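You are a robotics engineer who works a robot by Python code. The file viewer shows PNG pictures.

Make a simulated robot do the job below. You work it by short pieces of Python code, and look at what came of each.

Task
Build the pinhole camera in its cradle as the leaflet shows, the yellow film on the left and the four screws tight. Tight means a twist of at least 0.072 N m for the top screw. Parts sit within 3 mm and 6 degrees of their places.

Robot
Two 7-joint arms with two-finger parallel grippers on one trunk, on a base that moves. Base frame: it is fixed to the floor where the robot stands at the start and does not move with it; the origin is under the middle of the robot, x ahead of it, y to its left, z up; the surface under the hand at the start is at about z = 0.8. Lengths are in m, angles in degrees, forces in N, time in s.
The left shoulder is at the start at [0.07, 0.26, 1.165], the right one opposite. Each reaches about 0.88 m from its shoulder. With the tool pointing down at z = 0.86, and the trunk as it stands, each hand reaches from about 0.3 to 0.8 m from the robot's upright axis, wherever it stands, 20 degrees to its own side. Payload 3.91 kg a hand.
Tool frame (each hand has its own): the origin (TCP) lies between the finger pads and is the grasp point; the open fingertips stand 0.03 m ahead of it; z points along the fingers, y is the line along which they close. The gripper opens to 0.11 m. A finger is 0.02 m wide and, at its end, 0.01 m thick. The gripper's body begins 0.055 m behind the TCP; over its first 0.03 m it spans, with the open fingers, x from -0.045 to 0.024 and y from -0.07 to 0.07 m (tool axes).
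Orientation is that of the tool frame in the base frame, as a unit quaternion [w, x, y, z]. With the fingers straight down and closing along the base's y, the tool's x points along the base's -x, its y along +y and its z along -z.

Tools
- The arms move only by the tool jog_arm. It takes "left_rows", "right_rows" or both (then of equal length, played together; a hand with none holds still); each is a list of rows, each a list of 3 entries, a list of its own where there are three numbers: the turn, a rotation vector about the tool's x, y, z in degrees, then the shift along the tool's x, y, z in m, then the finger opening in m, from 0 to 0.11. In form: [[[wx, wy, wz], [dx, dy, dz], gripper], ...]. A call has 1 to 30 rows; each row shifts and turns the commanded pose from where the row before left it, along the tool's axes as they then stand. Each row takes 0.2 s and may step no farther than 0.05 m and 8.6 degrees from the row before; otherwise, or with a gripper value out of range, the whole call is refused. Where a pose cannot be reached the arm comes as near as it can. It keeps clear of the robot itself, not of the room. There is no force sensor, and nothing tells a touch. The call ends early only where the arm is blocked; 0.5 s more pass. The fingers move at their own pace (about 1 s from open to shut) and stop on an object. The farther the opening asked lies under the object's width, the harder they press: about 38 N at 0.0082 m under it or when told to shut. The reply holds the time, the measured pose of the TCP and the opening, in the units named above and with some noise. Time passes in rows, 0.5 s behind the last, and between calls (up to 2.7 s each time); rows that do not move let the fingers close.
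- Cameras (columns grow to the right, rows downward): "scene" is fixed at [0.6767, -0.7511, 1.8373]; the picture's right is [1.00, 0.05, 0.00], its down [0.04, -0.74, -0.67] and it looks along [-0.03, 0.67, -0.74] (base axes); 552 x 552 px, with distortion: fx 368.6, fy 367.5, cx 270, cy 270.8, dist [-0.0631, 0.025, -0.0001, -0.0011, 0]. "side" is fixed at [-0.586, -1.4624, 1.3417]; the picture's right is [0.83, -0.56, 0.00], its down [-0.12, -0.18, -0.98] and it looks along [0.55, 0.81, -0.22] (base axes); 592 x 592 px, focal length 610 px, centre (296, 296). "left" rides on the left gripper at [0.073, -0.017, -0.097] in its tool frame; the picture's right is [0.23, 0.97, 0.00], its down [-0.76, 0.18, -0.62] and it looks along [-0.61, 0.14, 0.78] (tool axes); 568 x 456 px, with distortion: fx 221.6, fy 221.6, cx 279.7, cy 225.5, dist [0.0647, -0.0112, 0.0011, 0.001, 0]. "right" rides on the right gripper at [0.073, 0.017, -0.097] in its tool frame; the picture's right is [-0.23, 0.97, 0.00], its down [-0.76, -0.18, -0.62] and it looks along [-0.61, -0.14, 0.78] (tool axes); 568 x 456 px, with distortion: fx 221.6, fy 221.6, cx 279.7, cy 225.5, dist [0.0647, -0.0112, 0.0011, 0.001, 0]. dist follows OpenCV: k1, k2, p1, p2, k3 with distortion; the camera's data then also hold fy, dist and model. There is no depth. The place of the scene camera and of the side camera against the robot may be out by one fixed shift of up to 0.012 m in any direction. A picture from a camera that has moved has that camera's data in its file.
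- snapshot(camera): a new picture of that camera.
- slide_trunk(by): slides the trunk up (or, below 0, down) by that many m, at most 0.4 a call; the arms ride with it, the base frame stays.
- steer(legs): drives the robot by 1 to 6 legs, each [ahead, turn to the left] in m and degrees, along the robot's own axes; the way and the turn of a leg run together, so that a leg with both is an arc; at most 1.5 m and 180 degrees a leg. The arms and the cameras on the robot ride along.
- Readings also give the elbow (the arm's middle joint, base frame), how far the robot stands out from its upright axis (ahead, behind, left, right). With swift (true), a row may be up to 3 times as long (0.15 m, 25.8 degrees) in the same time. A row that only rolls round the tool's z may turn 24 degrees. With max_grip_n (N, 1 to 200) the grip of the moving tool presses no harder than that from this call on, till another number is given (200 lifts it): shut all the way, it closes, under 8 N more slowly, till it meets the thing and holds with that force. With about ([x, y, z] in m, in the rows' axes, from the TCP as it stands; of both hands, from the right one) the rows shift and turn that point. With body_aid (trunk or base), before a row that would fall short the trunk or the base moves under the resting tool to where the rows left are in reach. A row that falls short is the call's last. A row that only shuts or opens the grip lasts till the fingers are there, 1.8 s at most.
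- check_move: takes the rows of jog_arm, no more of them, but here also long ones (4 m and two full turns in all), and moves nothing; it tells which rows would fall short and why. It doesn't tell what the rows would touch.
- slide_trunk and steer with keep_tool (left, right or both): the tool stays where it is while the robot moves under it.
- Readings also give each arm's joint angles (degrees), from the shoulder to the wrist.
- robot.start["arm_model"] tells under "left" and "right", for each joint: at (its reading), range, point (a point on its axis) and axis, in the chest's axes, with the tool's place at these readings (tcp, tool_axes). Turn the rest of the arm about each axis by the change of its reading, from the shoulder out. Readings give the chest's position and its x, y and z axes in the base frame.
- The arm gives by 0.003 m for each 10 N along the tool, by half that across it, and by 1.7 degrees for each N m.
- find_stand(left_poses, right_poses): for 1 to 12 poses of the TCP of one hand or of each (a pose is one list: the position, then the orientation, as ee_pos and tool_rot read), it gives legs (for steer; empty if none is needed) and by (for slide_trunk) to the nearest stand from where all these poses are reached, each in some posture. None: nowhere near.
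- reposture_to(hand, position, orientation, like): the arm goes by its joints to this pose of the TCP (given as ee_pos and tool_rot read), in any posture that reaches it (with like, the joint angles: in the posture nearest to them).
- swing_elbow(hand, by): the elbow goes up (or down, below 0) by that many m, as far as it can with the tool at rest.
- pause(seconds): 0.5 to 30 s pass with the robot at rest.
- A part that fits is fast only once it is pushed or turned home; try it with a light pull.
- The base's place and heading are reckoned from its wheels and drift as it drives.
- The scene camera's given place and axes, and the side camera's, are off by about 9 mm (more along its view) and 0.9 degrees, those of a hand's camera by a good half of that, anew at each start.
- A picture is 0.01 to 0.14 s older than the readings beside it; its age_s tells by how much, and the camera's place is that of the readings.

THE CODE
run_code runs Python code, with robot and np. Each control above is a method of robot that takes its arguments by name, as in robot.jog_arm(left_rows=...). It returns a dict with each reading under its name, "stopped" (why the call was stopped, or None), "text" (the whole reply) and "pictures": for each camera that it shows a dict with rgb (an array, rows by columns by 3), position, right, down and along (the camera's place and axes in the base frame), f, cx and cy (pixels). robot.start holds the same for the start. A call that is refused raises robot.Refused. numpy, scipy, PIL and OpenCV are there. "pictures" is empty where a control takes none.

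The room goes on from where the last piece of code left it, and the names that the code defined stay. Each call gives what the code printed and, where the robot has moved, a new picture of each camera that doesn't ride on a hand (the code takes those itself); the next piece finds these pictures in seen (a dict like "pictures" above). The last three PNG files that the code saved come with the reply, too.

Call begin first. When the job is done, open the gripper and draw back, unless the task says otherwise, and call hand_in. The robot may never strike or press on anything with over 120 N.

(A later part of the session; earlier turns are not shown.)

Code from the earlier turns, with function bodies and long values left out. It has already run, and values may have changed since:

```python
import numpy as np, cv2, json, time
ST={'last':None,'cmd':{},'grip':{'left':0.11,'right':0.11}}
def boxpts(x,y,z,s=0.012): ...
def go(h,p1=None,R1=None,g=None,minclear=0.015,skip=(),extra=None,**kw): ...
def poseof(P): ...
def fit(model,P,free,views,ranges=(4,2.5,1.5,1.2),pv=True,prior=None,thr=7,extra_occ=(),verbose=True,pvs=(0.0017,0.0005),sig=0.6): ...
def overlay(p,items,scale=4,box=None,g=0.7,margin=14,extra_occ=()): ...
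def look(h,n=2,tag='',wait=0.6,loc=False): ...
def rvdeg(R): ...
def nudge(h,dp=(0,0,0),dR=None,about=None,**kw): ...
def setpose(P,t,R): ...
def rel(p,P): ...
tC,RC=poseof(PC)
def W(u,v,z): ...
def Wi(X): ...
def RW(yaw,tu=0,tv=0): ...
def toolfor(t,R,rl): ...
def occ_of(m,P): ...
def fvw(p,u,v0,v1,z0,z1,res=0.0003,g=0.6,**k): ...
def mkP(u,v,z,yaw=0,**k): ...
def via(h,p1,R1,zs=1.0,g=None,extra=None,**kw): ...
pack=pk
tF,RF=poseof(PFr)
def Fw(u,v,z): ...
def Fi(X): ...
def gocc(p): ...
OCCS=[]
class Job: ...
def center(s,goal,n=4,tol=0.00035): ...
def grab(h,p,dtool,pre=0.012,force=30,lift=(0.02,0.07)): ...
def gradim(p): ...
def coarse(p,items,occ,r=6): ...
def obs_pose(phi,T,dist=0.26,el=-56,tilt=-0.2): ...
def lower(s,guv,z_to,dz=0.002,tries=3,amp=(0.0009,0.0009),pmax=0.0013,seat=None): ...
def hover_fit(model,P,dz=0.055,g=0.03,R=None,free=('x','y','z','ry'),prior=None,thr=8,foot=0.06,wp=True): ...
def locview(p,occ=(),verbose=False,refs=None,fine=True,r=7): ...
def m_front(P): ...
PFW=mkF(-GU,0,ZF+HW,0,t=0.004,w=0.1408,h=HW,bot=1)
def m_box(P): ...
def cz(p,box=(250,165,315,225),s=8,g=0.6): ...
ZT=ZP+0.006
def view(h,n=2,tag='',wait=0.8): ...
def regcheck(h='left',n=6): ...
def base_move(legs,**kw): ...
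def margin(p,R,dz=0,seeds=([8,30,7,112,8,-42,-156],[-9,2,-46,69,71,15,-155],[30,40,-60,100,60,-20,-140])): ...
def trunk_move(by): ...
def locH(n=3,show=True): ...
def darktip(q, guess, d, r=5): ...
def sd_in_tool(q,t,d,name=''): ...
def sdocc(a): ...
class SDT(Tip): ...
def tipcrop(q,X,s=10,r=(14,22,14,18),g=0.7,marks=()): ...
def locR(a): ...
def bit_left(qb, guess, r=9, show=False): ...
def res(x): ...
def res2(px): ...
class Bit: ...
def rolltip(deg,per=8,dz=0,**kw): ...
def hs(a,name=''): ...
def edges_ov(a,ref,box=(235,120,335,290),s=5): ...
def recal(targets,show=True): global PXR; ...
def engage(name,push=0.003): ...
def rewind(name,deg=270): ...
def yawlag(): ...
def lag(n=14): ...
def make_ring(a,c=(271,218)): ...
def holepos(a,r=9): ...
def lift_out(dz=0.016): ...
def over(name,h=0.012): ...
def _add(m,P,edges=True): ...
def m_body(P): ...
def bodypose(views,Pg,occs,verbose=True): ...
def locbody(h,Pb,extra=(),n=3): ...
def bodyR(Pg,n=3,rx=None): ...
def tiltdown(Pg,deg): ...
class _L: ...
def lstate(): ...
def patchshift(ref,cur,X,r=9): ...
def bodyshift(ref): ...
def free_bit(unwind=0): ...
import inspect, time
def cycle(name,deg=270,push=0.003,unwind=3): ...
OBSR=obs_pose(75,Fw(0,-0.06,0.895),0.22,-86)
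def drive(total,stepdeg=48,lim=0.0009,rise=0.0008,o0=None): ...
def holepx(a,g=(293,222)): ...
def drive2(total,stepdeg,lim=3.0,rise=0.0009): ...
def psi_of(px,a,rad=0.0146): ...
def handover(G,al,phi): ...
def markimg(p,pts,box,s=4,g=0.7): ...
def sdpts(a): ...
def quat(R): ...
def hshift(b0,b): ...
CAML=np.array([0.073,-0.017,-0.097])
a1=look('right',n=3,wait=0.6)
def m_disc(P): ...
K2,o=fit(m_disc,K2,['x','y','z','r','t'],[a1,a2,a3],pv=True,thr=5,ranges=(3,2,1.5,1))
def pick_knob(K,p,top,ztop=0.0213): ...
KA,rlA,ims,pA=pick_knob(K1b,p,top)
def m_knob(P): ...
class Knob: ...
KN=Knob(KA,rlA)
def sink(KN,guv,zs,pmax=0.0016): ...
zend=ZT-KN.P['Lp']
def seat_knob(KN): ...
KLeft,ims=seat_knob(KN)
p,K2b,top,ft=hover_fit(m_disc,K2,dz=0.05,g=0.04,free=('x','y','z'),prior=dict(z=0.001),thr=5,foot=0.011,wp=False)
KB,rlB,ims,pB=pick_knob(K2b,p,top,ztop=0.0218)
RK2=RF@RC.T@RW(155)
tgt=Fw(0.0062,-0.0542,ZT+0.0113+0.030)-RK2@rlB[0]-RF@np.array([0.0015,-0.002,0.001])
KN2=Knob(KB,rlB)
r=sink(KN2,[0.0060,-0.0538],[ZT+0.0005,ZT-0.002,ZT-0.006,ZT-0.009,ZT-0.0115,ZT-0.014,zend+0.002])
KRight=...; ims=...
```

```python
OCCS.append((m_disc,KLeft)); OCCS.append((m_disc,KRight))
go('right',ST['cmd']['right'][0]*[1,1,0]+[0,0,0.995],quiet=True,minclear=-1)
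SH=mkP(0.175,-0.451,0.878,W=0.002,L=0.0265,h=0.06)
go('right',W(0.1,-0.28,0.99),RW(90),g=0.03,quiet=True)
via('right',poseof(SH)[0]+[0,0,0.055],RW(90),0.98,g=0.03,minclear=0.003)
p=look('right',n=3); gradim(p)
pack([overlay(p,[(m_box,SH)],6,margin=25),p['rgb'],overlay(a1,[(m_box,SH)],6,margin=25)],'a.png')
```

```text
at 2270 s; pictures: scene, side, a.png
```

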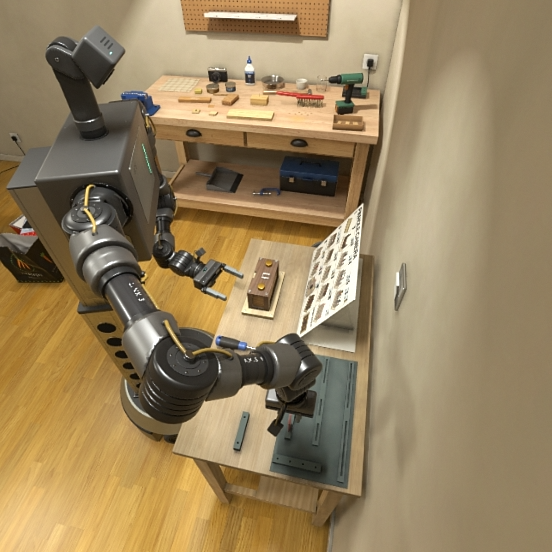

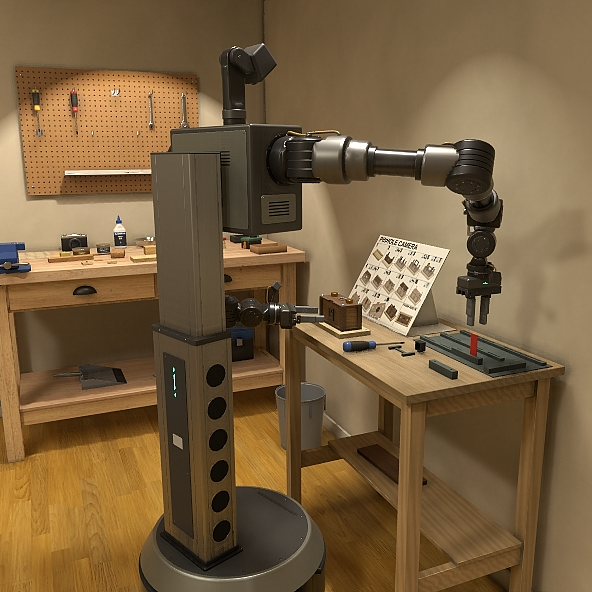

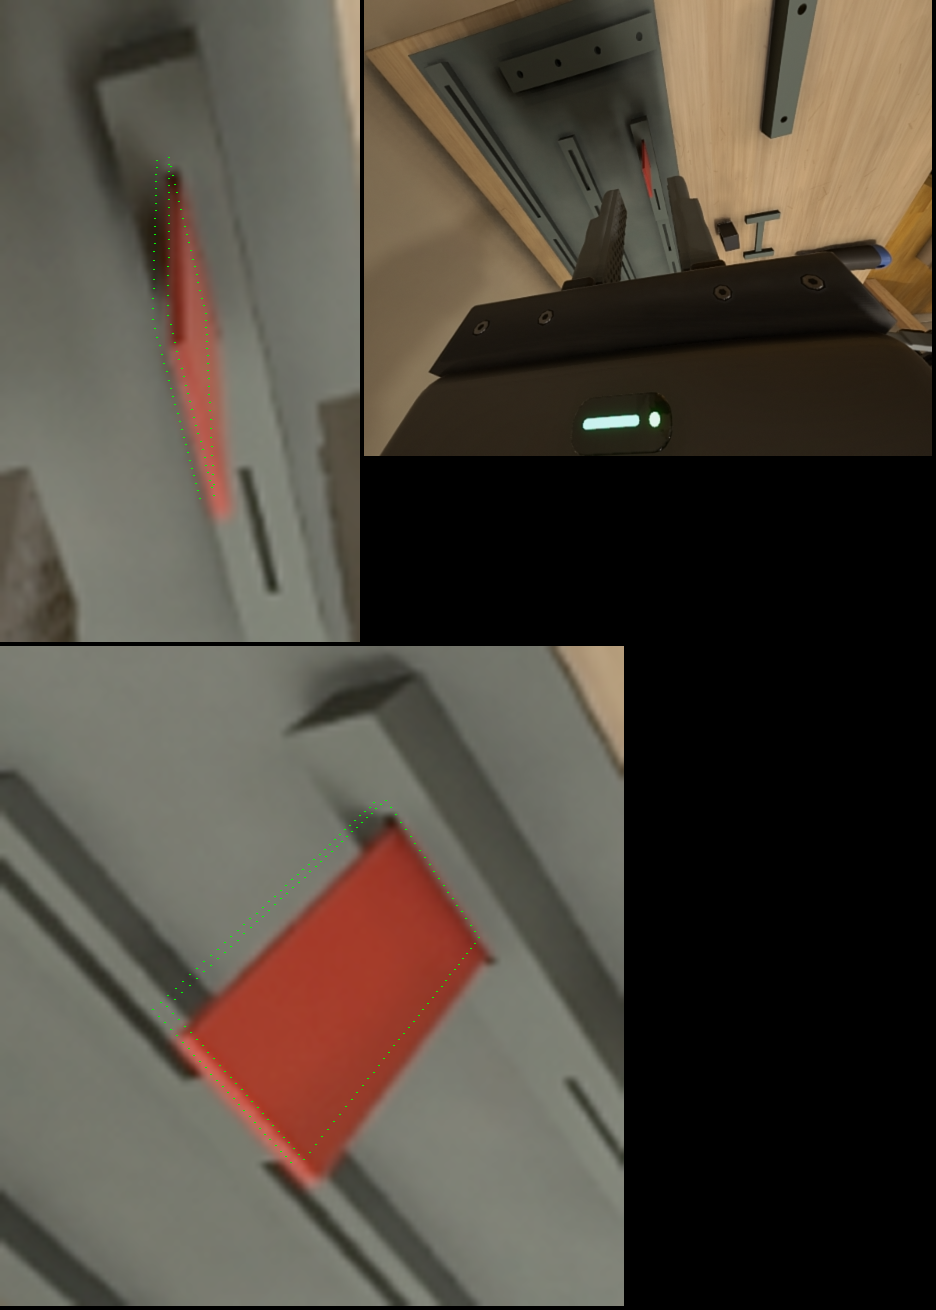

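```python
SH=mkP(0.1735,-0.4475,0.878,W=0.002,L=0.0265,h=0.058)
for v_ in (pA,pB): gradim(v_)
SH,o=fit(m_box,SH,['x','y','z','yaw','rx','ry','L','W','h'],[p,a1,pA,pB],pv=True,thr=6,ranges=(4,3,2,1.5,1),prior=dict(yaw=1.5,rx=1.5,ry=2))
SHp,_=fit(m_box,SH,['x','y','z'],[p],pv=False,thr=6,ranges=(3,2,1.5,1),prior=dict(z=0.001))
t_,R_=poseof(SH); print(Wi(t_), rvdeg(RC.T@R_)); top=rel(p,SHp)[0]; print('top in tool',top*1000)
pack([overlay(p,[(m_box,SHp)],8,margin=15),overlay(a1,[(m_box,SH)],6,margin=15),overlay(pA,[(m_box,SH)],6,margin=15)],'a.png')
```

```text
fit n [71, 164, 160, 100] med px 0.092
  x=700.64(0.70)  y=-404.67(0.52)  z=878.16(0.85)  yaw=-10.52(0.40)  rx=-1.38(0.27)  ry=1.99(0.32)  L=26.89(0.20)  W=0.02(0.08)  h=58.04(0.98)
fit n [71] med px 0.17
  x=700.50(0.24)  y=-403.93(0.61)  z=878.12(0.99)
[ 0.1751 -0.4472  0.8782] [-1.3734  1.9911 -0.3474]
top in tool [-6.5331 -1.1168 58.9416]
at 2270 s; pictures: a.png
```

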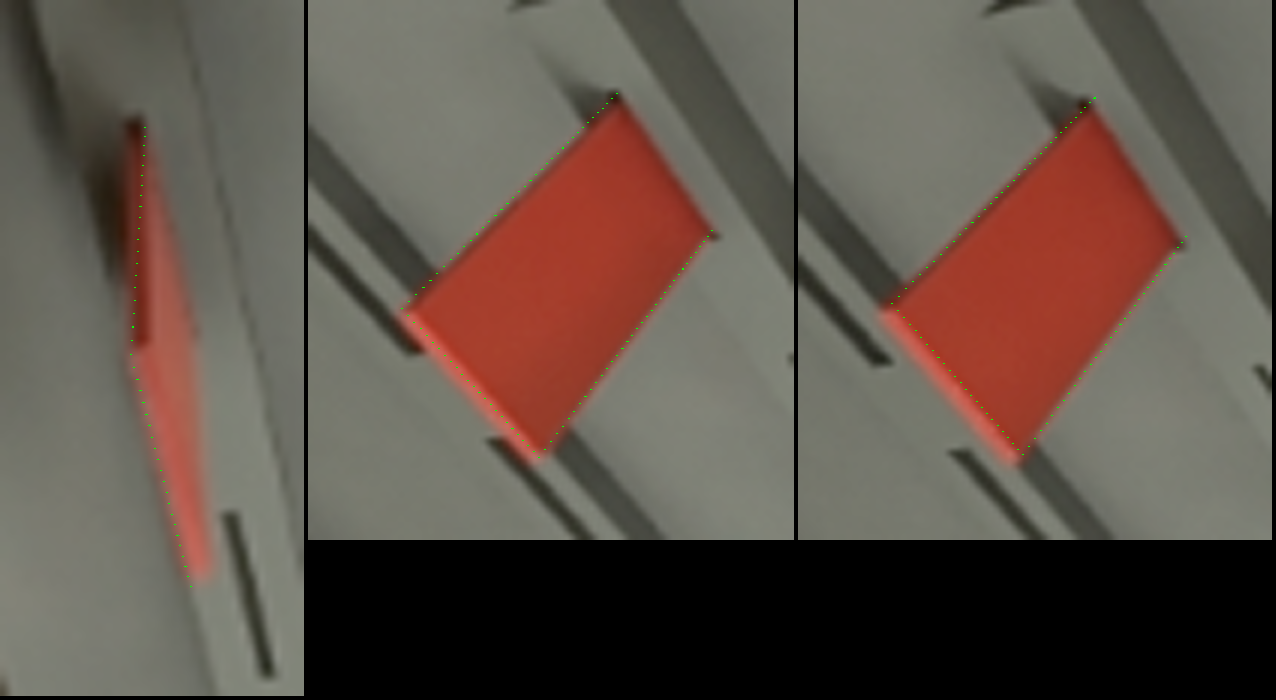

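```python
SH=mkP(0.1738,-0.4473,0.878,W=0.002,L=0.0265,h=0.058); SH['rx']=-1.0
SH,o=fit(m_box,SH,['x','y','z','yaw','rx','ry','L','h'],[p,a1,pA,pB],pv=True,thr=6,ranges=(2,1.3,1),prior=dict(yaw=1.5,rx=1.5,ry=2))
SHp,_=fit(m_box,SH,['x','y','z'],[p],pv=False,thr=6,ranges=(1.5,1),prior=dict(z=0.001))
t_,R_=poseof(SH); print(Wi(t_), rvdeg(RC.T@R_)); top=rel(p,SHp)[0]; print('top in tool',top*1000)
im=[overlay(p,[(m_box,SHp)],8,margin=15)]
nudge('right',p['R']@np.array([top[0],top[1]+0.0002,0]),step=0.01); nudge('right',(0,0,-(top[2]-0.034)),step=0.01)
p2=look('right',n=3); gradim(p2); sh=coarse(p2,[(m_box,SHp)],[],r=5); S2=setpose(SHp,poseof(SHp)[0]+sh,poseof(SHp)[1])
S2,_=fit(m_box,S2,['x','y','z'],[p2],pv=False,thr=6,ranges=(1.5,1),prior=dict(z=0.001)); top2=rel(p2,S2)[0]; print('top in tool',top2*1000, rvdeg(RW(90).T@RC@RC.T@poseof(S2)[1]))
pack(im+[overlay(p2,[(m_box,S2)],8,margin=15)],'a.png')
```

```text
fit n [92, 124, 118, 95] med px 0.088
  x=699.23(0.70)  y=-405.22(0.51)  z=878.55(0.84)  yaw=-9.96(0.34)  rx=-0.23(0.22)  ry=-0.30(0.23)  L=25.45(0.19)  h=57.76(0.51)
fit n [92] med px 0.153
  x=699.29(0.22)  y=-404.61(0.59)  z=878.70(0.95)
[ 0.1738 -0.448   0.8785] [-0.2273 -0.299   0.2366]
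top in tool [-5.6582 -0.0461 58.3712]
fit n [112] med px 0.163
  x=699.04(0.23)  y=-403.71(0.59)  z=879.03(0.93)
top in tool [ 0.2409 -0.2007 33.0957] [-126.9797  127.5051    0.5844]
at 2272 s; pictures: scene, side, a.png
```

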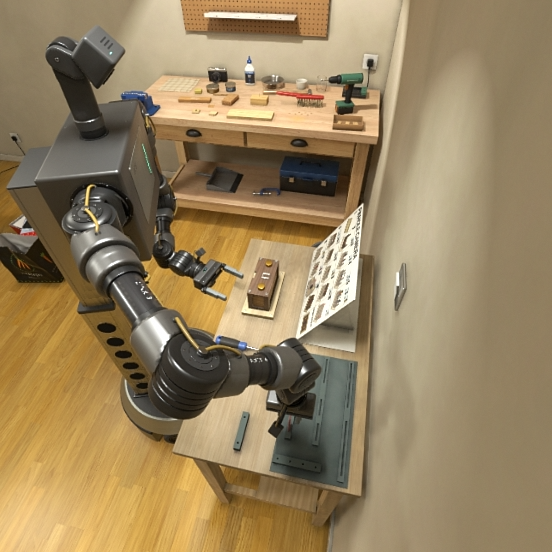

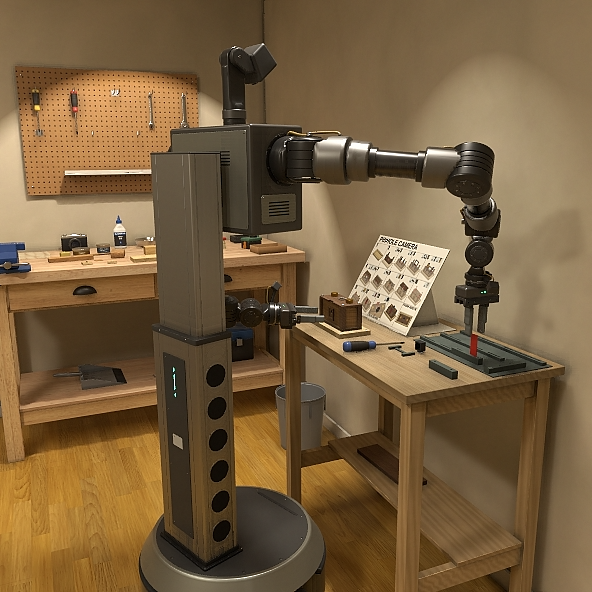

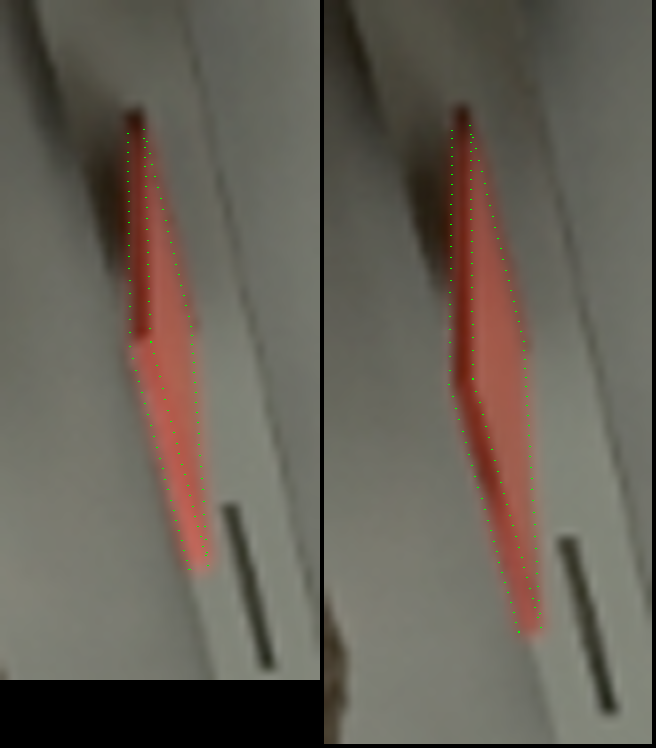

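```python
ga,gb=grab('right',p2,[0,0,top2[2]-0.021],pre=0.01,force=25,lift=(0.024,0.06))
pack([cz(ga,(240,130,330,250),6),cz(gb,(240,130,330,250),6),gb['rgb']],'a.png')
```

```text
opening 0.0009 0.0009
at 2278 s; pictures: scene, side, a.png
```

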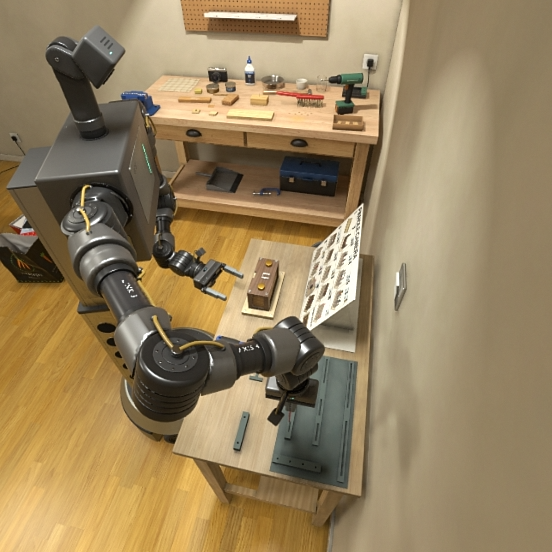

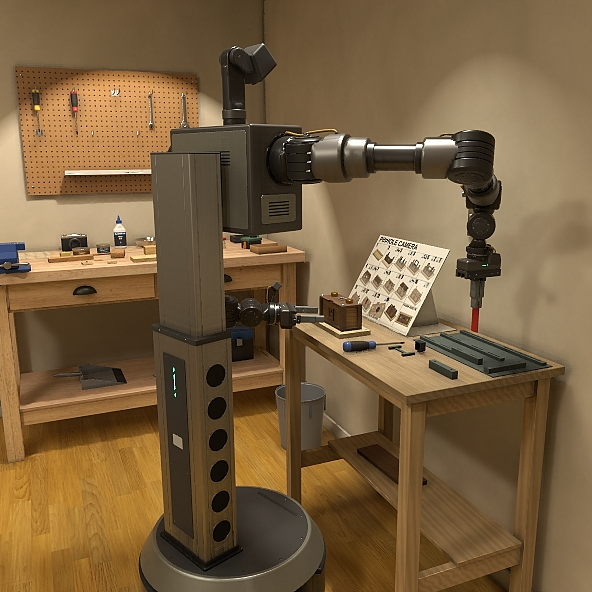

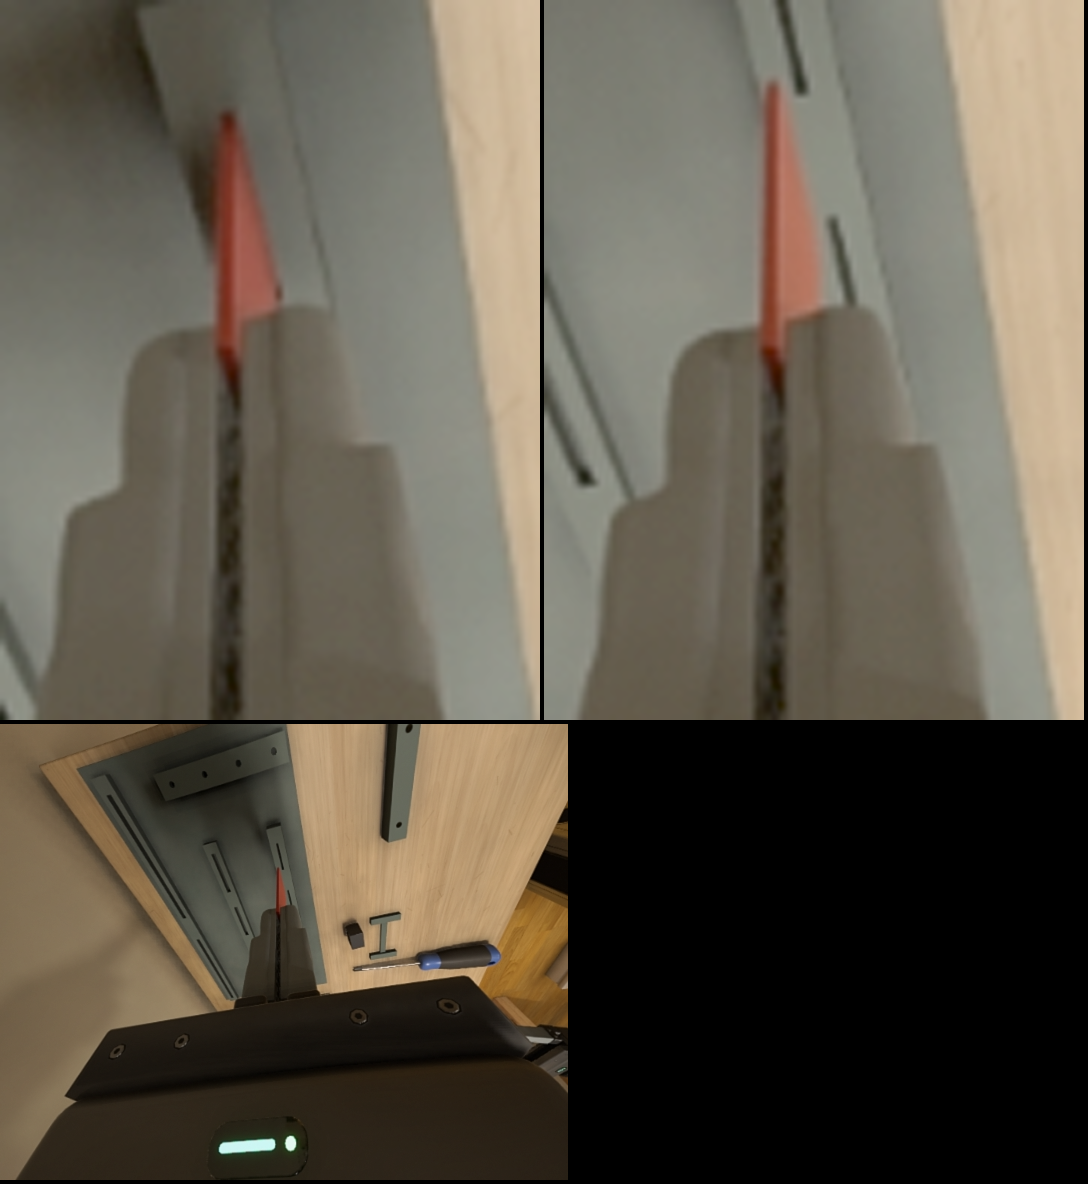

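```python
gradim(gb); gradim(ga)
S3=setpose(S2,gb['tcp']+gb['R']@np.array([top2[0],-0.0002,0.021]),gb['R']@rel(p2,S2)[1]); S3['h']=0.07
S3,_=fit(m_box,S3,['x','y','z','h','ry','rx'],[gb],pv=False,thr=6,ranges=(3,2,1.5,1),prior=dict(z=0.0007,y=0.001,rx=0.5,ry=1))
rlS=rel(gb,S3); print(rlS[0]*1000)
OBSF=obs_pose(68,Fw(-0.03,0.0,0.885),0.215,-80)
p_,R_=OBSF; print('tips',Fi(p_+R_@[0,0.055,0.03]).round(3),Fi(p_+R_@[0,-0.055,0.03]).round(3),'cam',Fi(p_+R_@CAML).round(3))
go('left',*OBSF)
RgS=RF.copy()
ex=lambda p,R: np.array([p+R@(rlS[0]+rlS[1]@np.array([0,y,-S3['h']])) for y in(-0.013,0.013)])
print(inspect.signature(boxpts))
tt,Rt=toolfor(Fw(-0.03175,0.0004,0.912+S3['h']),RgS,rlS); tt=tt-RF@np.array([0.0017,-0.004,0.002])
print(Wi(tt),rvdeg(RW(90).T@Rt))
go('right',W(0.1,-0.3,1.03),quiet=True); go('right',[tt[0],tt[1],1.035],Rt,quiet=True); go('right',tt,Rt,step=0.012,quiet=True)
a=look('right',n=3); b=look('left',n=3,wait=0)
pack([overlay(gb,[(m_box,S3)],6,margin=15),a['rgb'],b['rgb']],'a.png')
```

```text
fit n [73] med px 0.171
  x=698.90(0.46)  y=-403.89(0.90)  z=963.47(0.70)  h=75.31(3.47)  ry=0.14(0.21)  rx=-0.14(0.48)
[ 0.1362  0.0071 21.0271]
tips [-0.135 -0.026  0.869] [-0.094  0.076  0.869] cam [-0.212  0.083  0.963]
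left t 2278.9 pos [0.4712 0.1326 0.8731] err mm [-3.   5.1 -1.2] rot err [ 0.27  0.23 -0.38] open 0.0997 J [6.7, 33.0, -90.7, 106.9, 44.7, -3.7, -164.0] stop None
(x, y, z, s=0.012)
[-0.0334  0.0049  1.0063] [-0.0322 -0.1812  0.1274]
at 2286 s; pictures: scene, side, a.png
```

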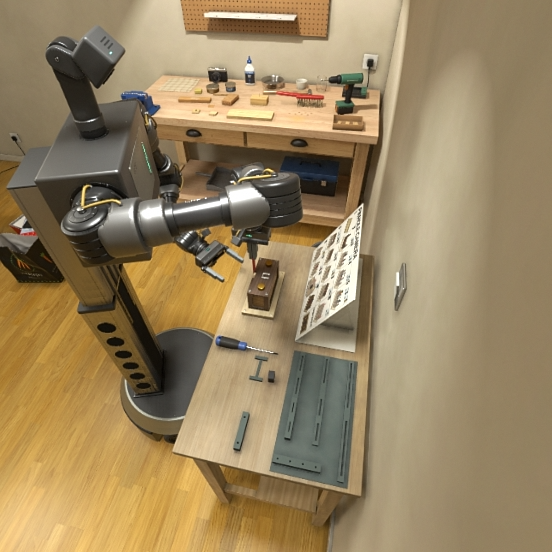

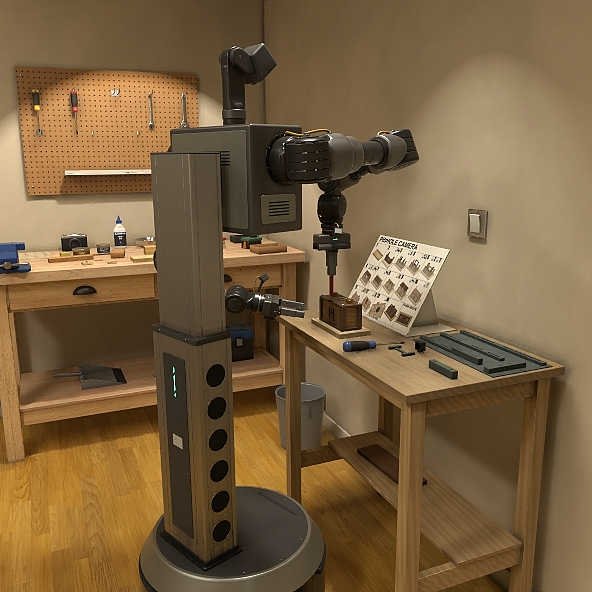

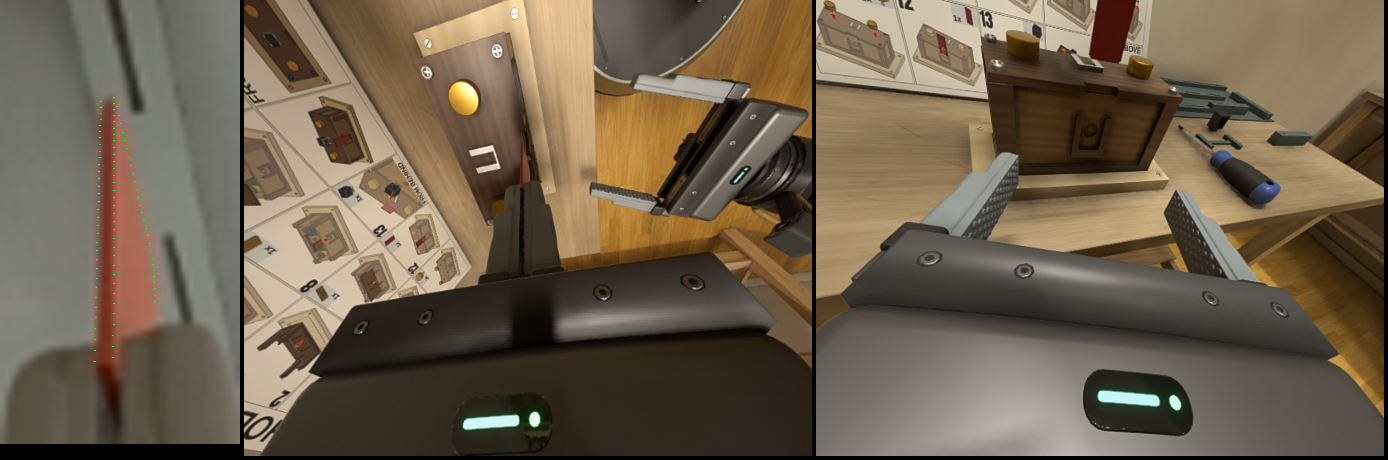

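```python
J=Job('right',m_box,S3,rlS,RgS); J.pt=np.array([0,0,-S3['h']]); J.meas()
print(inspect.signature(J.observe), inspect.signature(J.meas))
J.observe(['x','y','z','yaw','rx','ry','h','L'],extra=[gb],prior=dict(x=0.0015,y=0.0015,z=0.001,yaw=0.3,rx=0.7,ry=0.5),ranges=(4,3,2,1.2),name='a.png',thr=6)
print([k for k in vars(J)])
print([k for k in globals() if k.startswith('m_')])
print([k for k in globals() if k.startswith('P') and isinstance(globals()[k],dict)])
```

```text
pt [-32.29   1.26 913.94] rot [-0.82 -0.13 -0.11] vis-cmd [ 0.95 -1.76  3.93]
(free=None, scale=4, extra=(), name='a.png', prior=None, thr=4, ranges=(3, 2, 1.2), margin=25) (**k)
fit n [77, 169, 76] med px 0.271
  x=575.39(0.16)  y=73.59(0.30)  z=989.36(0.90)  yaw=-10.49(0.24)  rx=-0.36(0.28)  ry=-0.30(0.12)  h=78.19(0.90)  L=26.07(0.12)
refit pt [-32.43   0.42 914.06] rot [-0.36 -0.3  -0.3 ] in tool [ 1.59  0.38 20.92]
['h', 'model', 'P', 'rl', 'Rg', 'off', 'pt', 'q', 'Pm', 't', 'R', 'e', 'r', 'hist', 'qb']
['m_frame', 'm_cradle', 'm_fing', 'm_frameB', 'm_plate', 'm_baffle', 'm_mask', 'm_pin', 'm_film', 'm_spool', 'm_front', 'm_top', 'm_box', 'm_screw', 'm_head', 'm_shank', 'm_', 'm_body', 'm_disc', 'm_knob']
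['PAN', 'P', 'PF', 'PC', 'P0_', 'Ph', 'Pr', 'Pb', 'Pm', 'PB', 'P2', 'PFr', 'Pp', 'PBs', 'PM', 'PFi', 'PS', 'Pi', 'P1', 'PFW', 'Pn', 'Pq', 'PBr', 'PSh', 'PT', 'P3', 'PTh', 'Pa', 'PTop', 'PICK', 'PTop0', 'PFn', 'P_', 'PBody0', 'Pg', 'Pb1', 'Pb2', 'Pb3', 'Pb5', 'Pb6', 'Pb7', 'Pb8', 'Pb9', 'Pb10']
at 2286 s; pictures: scene, side, a.png
```

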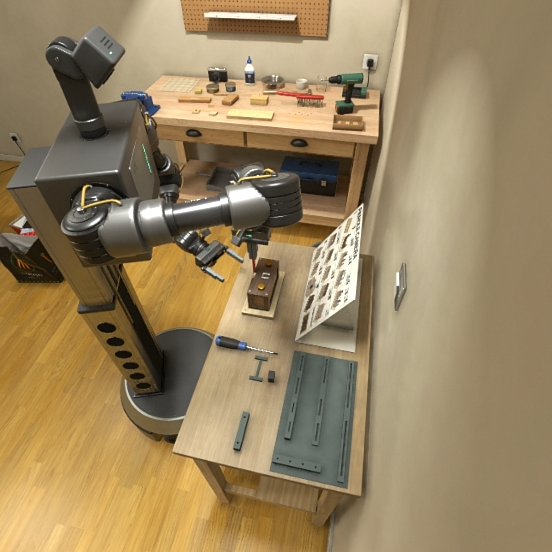

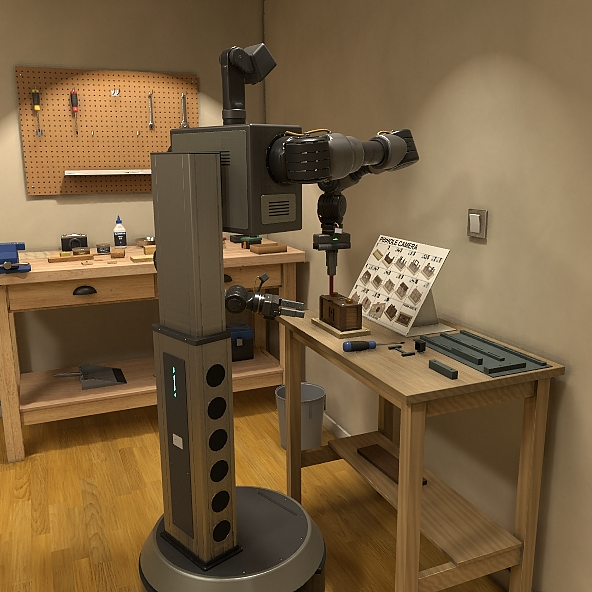

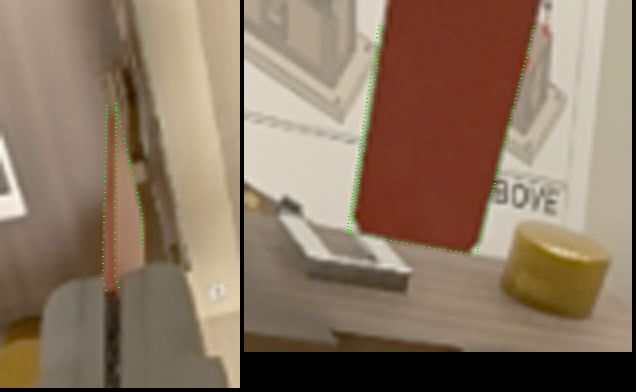

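```python
J.pt=np.array([0,0,-J.P['h']]); J.hist=[]; J.meas()
center(J,np.array([-0.0320,0.0004,0.897]),4)
J.observe(['x','y','z','rx','ry','L'],extra=[],prior=dict(x=0.0015,y=0.0015,z=0.002,rx=0.7,ry=0.5),ranges=(2,1.5,1.2),name='b.png',thr=6)
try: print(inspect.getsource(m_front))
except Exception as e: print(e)
print(PFW, Fi(poseof(PFW)[0]))
bb=look('left',n=8,wait=0); qb=locview(bb,[gocc(J.q),occ_of(m_box,J.Pm)])
pack([fvw(qb,-0.0345,-0.03,0.03,0.825,0.91,res=0.0001),overlay(qb,[(m_front,PFW)],8,box=(245,55,320,170))],'a.png')
```

```text
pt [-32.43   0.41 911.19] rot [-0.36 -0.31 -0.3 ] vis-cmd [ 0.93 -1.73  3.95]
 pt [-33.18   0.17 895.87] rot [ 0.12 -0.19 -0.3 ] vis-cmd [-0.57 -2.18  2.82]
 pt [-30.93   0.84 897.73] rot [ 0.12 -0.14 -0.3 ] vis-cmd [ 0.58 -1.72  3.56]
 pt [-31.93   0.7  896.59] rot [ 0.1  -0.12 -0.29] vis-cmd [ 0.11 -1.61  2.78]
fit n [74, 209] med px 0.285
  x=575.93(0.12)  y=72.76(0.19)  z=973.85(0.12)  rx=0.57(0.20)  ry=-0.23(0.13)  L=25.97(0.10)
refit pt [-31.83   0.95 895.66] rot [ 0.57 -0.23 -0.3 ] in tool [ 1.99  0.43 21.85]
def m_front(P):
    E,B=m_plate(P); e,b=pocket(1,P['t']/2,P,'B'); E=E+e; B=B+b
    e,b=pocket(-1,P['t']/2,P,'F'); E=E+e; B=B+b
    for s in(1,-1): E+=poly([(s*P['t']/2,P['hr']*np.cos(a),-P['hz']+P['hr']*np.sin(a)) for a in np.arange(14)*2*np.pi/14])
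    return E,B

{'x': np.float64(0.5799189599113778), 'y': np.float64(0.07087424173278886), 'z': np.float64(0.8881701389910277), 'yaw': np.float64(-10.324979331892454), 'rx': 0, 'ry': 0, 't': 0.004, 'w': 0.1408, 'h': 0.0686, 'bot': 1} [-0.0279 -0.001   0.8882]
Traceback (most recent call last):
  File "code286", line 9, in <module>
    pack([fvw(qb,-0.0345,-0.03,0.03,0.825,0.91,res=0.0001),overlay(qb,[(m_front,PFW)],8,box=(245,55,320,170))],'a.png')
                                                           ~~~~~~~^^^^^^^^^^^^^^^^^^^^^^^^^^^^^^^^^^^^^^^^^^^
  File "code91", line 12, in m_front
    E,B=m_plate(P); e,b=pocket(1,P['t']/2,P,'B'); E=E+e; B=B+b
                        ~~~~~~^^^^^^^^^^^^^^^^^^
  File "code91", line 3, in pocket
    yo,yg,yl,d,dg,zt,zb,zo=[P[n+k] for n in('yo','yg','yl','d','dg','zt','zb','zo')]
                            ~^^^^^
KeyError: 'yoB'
at 2290 s; pictures: scene, side, b.png
```

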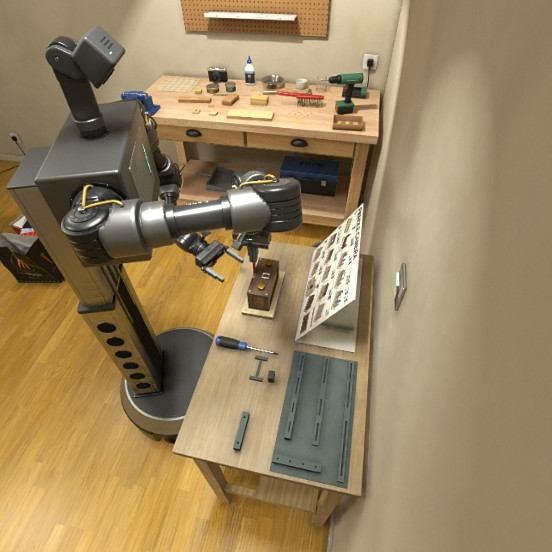

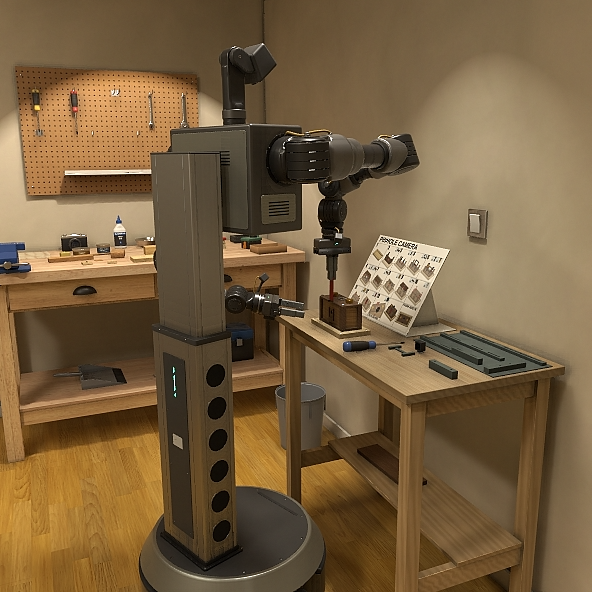

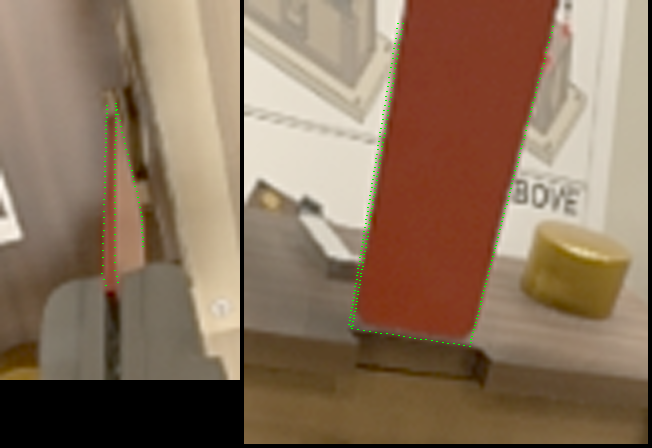

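```python
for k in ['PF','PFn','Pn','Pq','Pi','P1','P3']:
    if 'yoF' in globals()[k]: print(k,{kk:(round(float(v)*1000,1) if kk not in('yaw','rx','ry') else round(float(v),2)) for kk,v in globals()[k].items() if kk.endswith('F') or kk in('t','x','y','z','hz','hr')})
pack([fvw(qb,-0.0345,-0.03,0.03,0.825,0.91,res=0.0001),cz(qb,(245,55,320,170),8,0.55)],'a.png')
```

```text
at 2290 s; pictures: a.png
```

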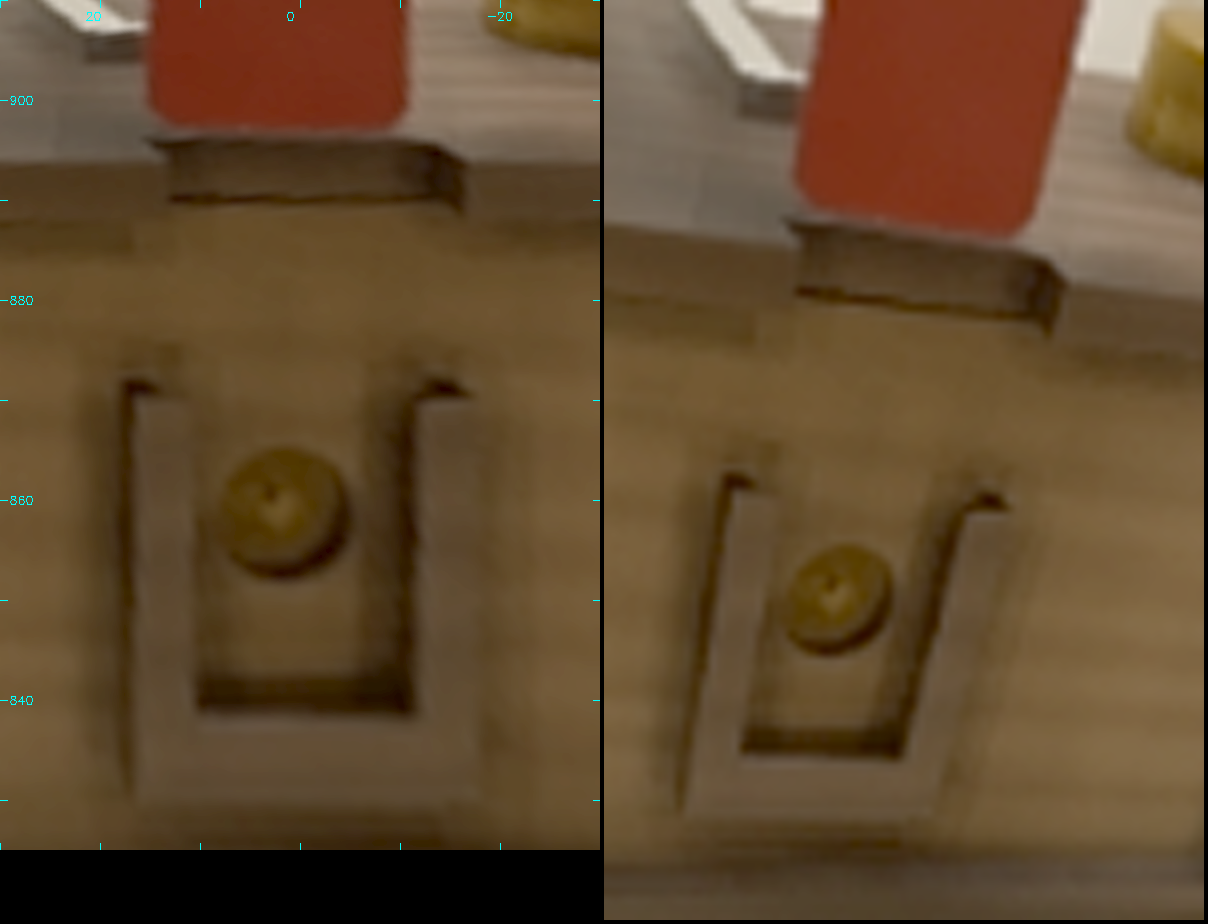

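```python
center(J,np.array([-0.0320,-0.0002,0.897]),4)
r=lower(J,np.array([-0.0320,-0.0002]),0.880,dz=0.004,tries=1); print(r)
center(J,np.array([-0.0313,-0.0002,0.8745]),4)
J.observe(['x','y','z','rx','ry'],extra=[],prior=dict(x=0.001,y=0.001,z=0.002,rx=0.5,ry=0.5),ranges=(2,1.5,1.2),name='b.png',thr=6)
bb=look('left',n=6,wait=0); qb=locview(bb,[gocc(J.q),occ_of(m_box,J.Pm)])
pack([fvw(qb,-0.0345,-0.03,0.03,0.825,0.91,res=0.0001),cz(J.q,(255,120,315,200),10,0.6)],'a.png')
```

```text
pt [-31.81  -0.56 897.54] rot [-0.04  0.17  0.22] vis-cmd [ 0.59 -1.9   3.31]
 pt [-31.86  -0.44 896.35] rot [-0.02  0.19  0.21] vis-cmd [ 0.76 -2.17  2.66]
  z cmd 892.4 pt [-31.68   0.43 892.25] rot [-0.05  0.22  0.2 ] press -0.10
  z cmd 888.3 pt [-30.95   0.37 887.73] rot [-0.12  0.28  0.21] press -0.53
  z cmd 883.7 pt [-31.12   0.31 883.1 ] rot [-0.09  0.3   0.2 ] press -0.63
  z cmd 879.5 pt [-31.33   0.21 878.88] rot [-0.07  0.24  0.23] press -0.62
reached
 pt [-31.74  -0.78 874.87] rot [-0.04  0.17  0.21] vis-cmd [ 1.   -2.16  2.77]
 pt [-31.86  -0.78 874.98] rot [-0.05  0.21  0.25] vis-cmd [ 0.78 -2.37  2.98]
 pt [-31.77   0.13 874.65] rot [-0.1   0.21  0.24] vis-cmd [ 0.54 -1.63  2.86]
 pt [-31.76   0.14 874.65] rot [-0.09  0.2   0.23] vis-cmd [ 0.28 -1.74  3.02]
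fit n [63, 219] med px 0.219
  x=576.77(0.10)  y=73.07(0.12)  z=953.49(0.20)  rx=-0.27(0.16)  ry=0.28(0.14)
refit pt [-31.76   0.25 875.3 ] rot [-0.27  0.28  0.23] in tool [ 1.65  0.32 21.2 ]
at 2301 s; pictures: scene, side, b.png, a.png
```

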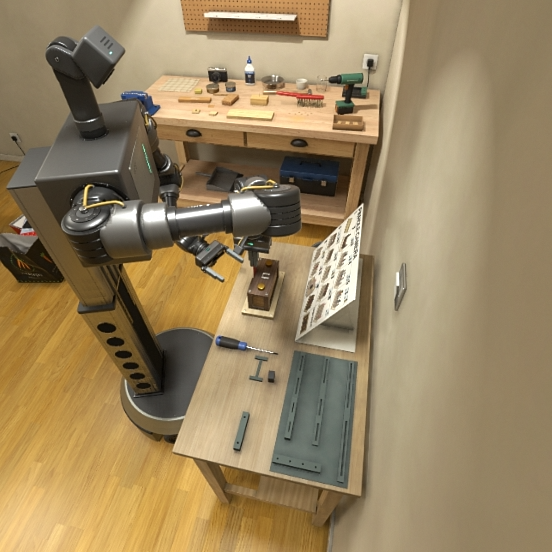

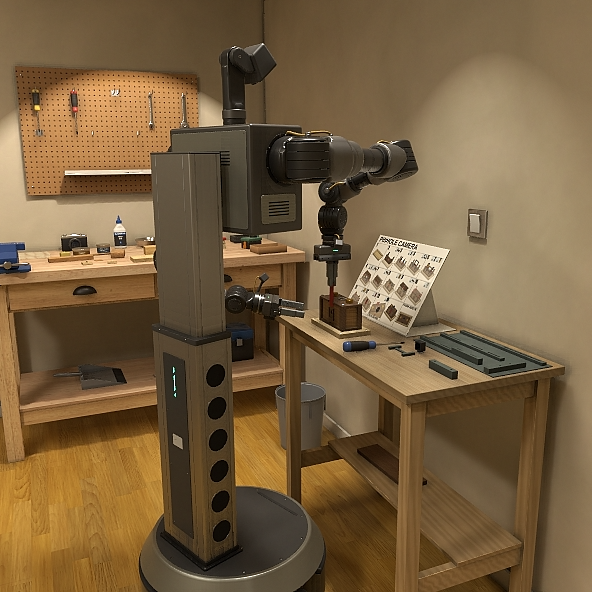

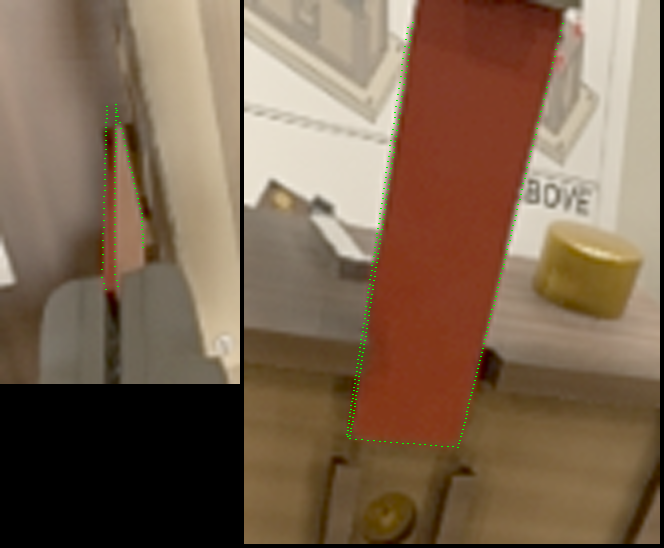

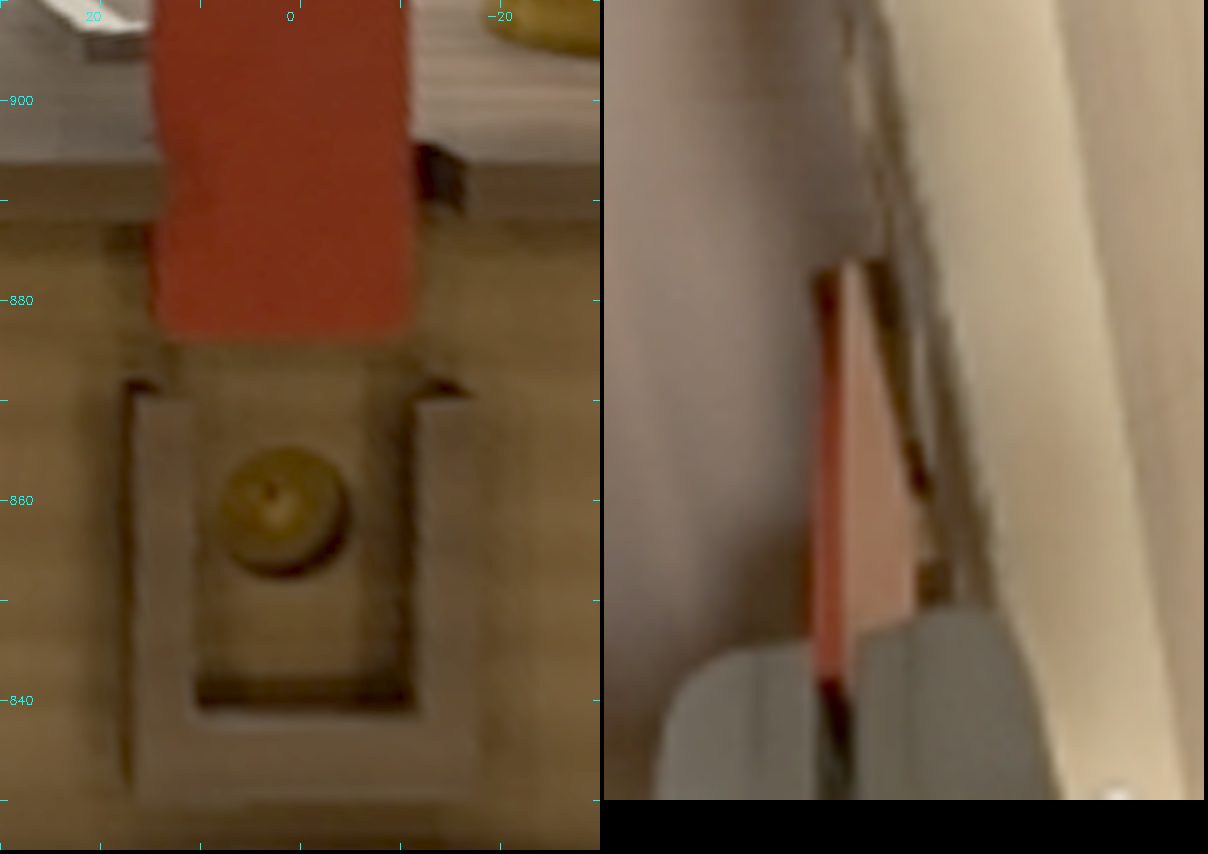

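```python
g_=np.array([-0.0314,-0.0002])
r=lower(J,g_,0.864,dz=0.002,tries=3,amp=(0.0007,0.0009)); print(r)
bb=look('left',n=4,wait=0.5); qb=locview(bb,[gocc(J.q),occ_of(m_box,J.Pm)])
pack([fvw(qb,-0.0345,-0.03,0.03,0.825,0.91,res=0.0001),cz(J.q,(255,120,315,200),10,0.6)],'a.png')
```

```text
z cmd 873.3 pt [-31.62   0.2  873.15] rot [-0.27  0.28  0.23] press -0.14
  z cmd 871.2 pt [-31.36   0.18 871.15] rot [-0.28  0.37  0.2 ] press -0.00
  z cmd 869.1 pt [-31.14   0.14 869.18] rot [-0.32  0.5   0.22] press 0.03
  z cmd 867.1 pt [-31.1   -0.06 867.03] rot [-0.21  0.33  0.13] press -0.12
  z cmd 865.0 pt [-31.23  -0.01 865.02] rot [-0.24  0.25  0.09] press -0.00
  z cmd 863.5 pt [-31.43  -0.59 863.57] rot [-0.24  0.18  0.08] press 0.07
reached
at 2308 s; pictures: scene, side, a.png
```

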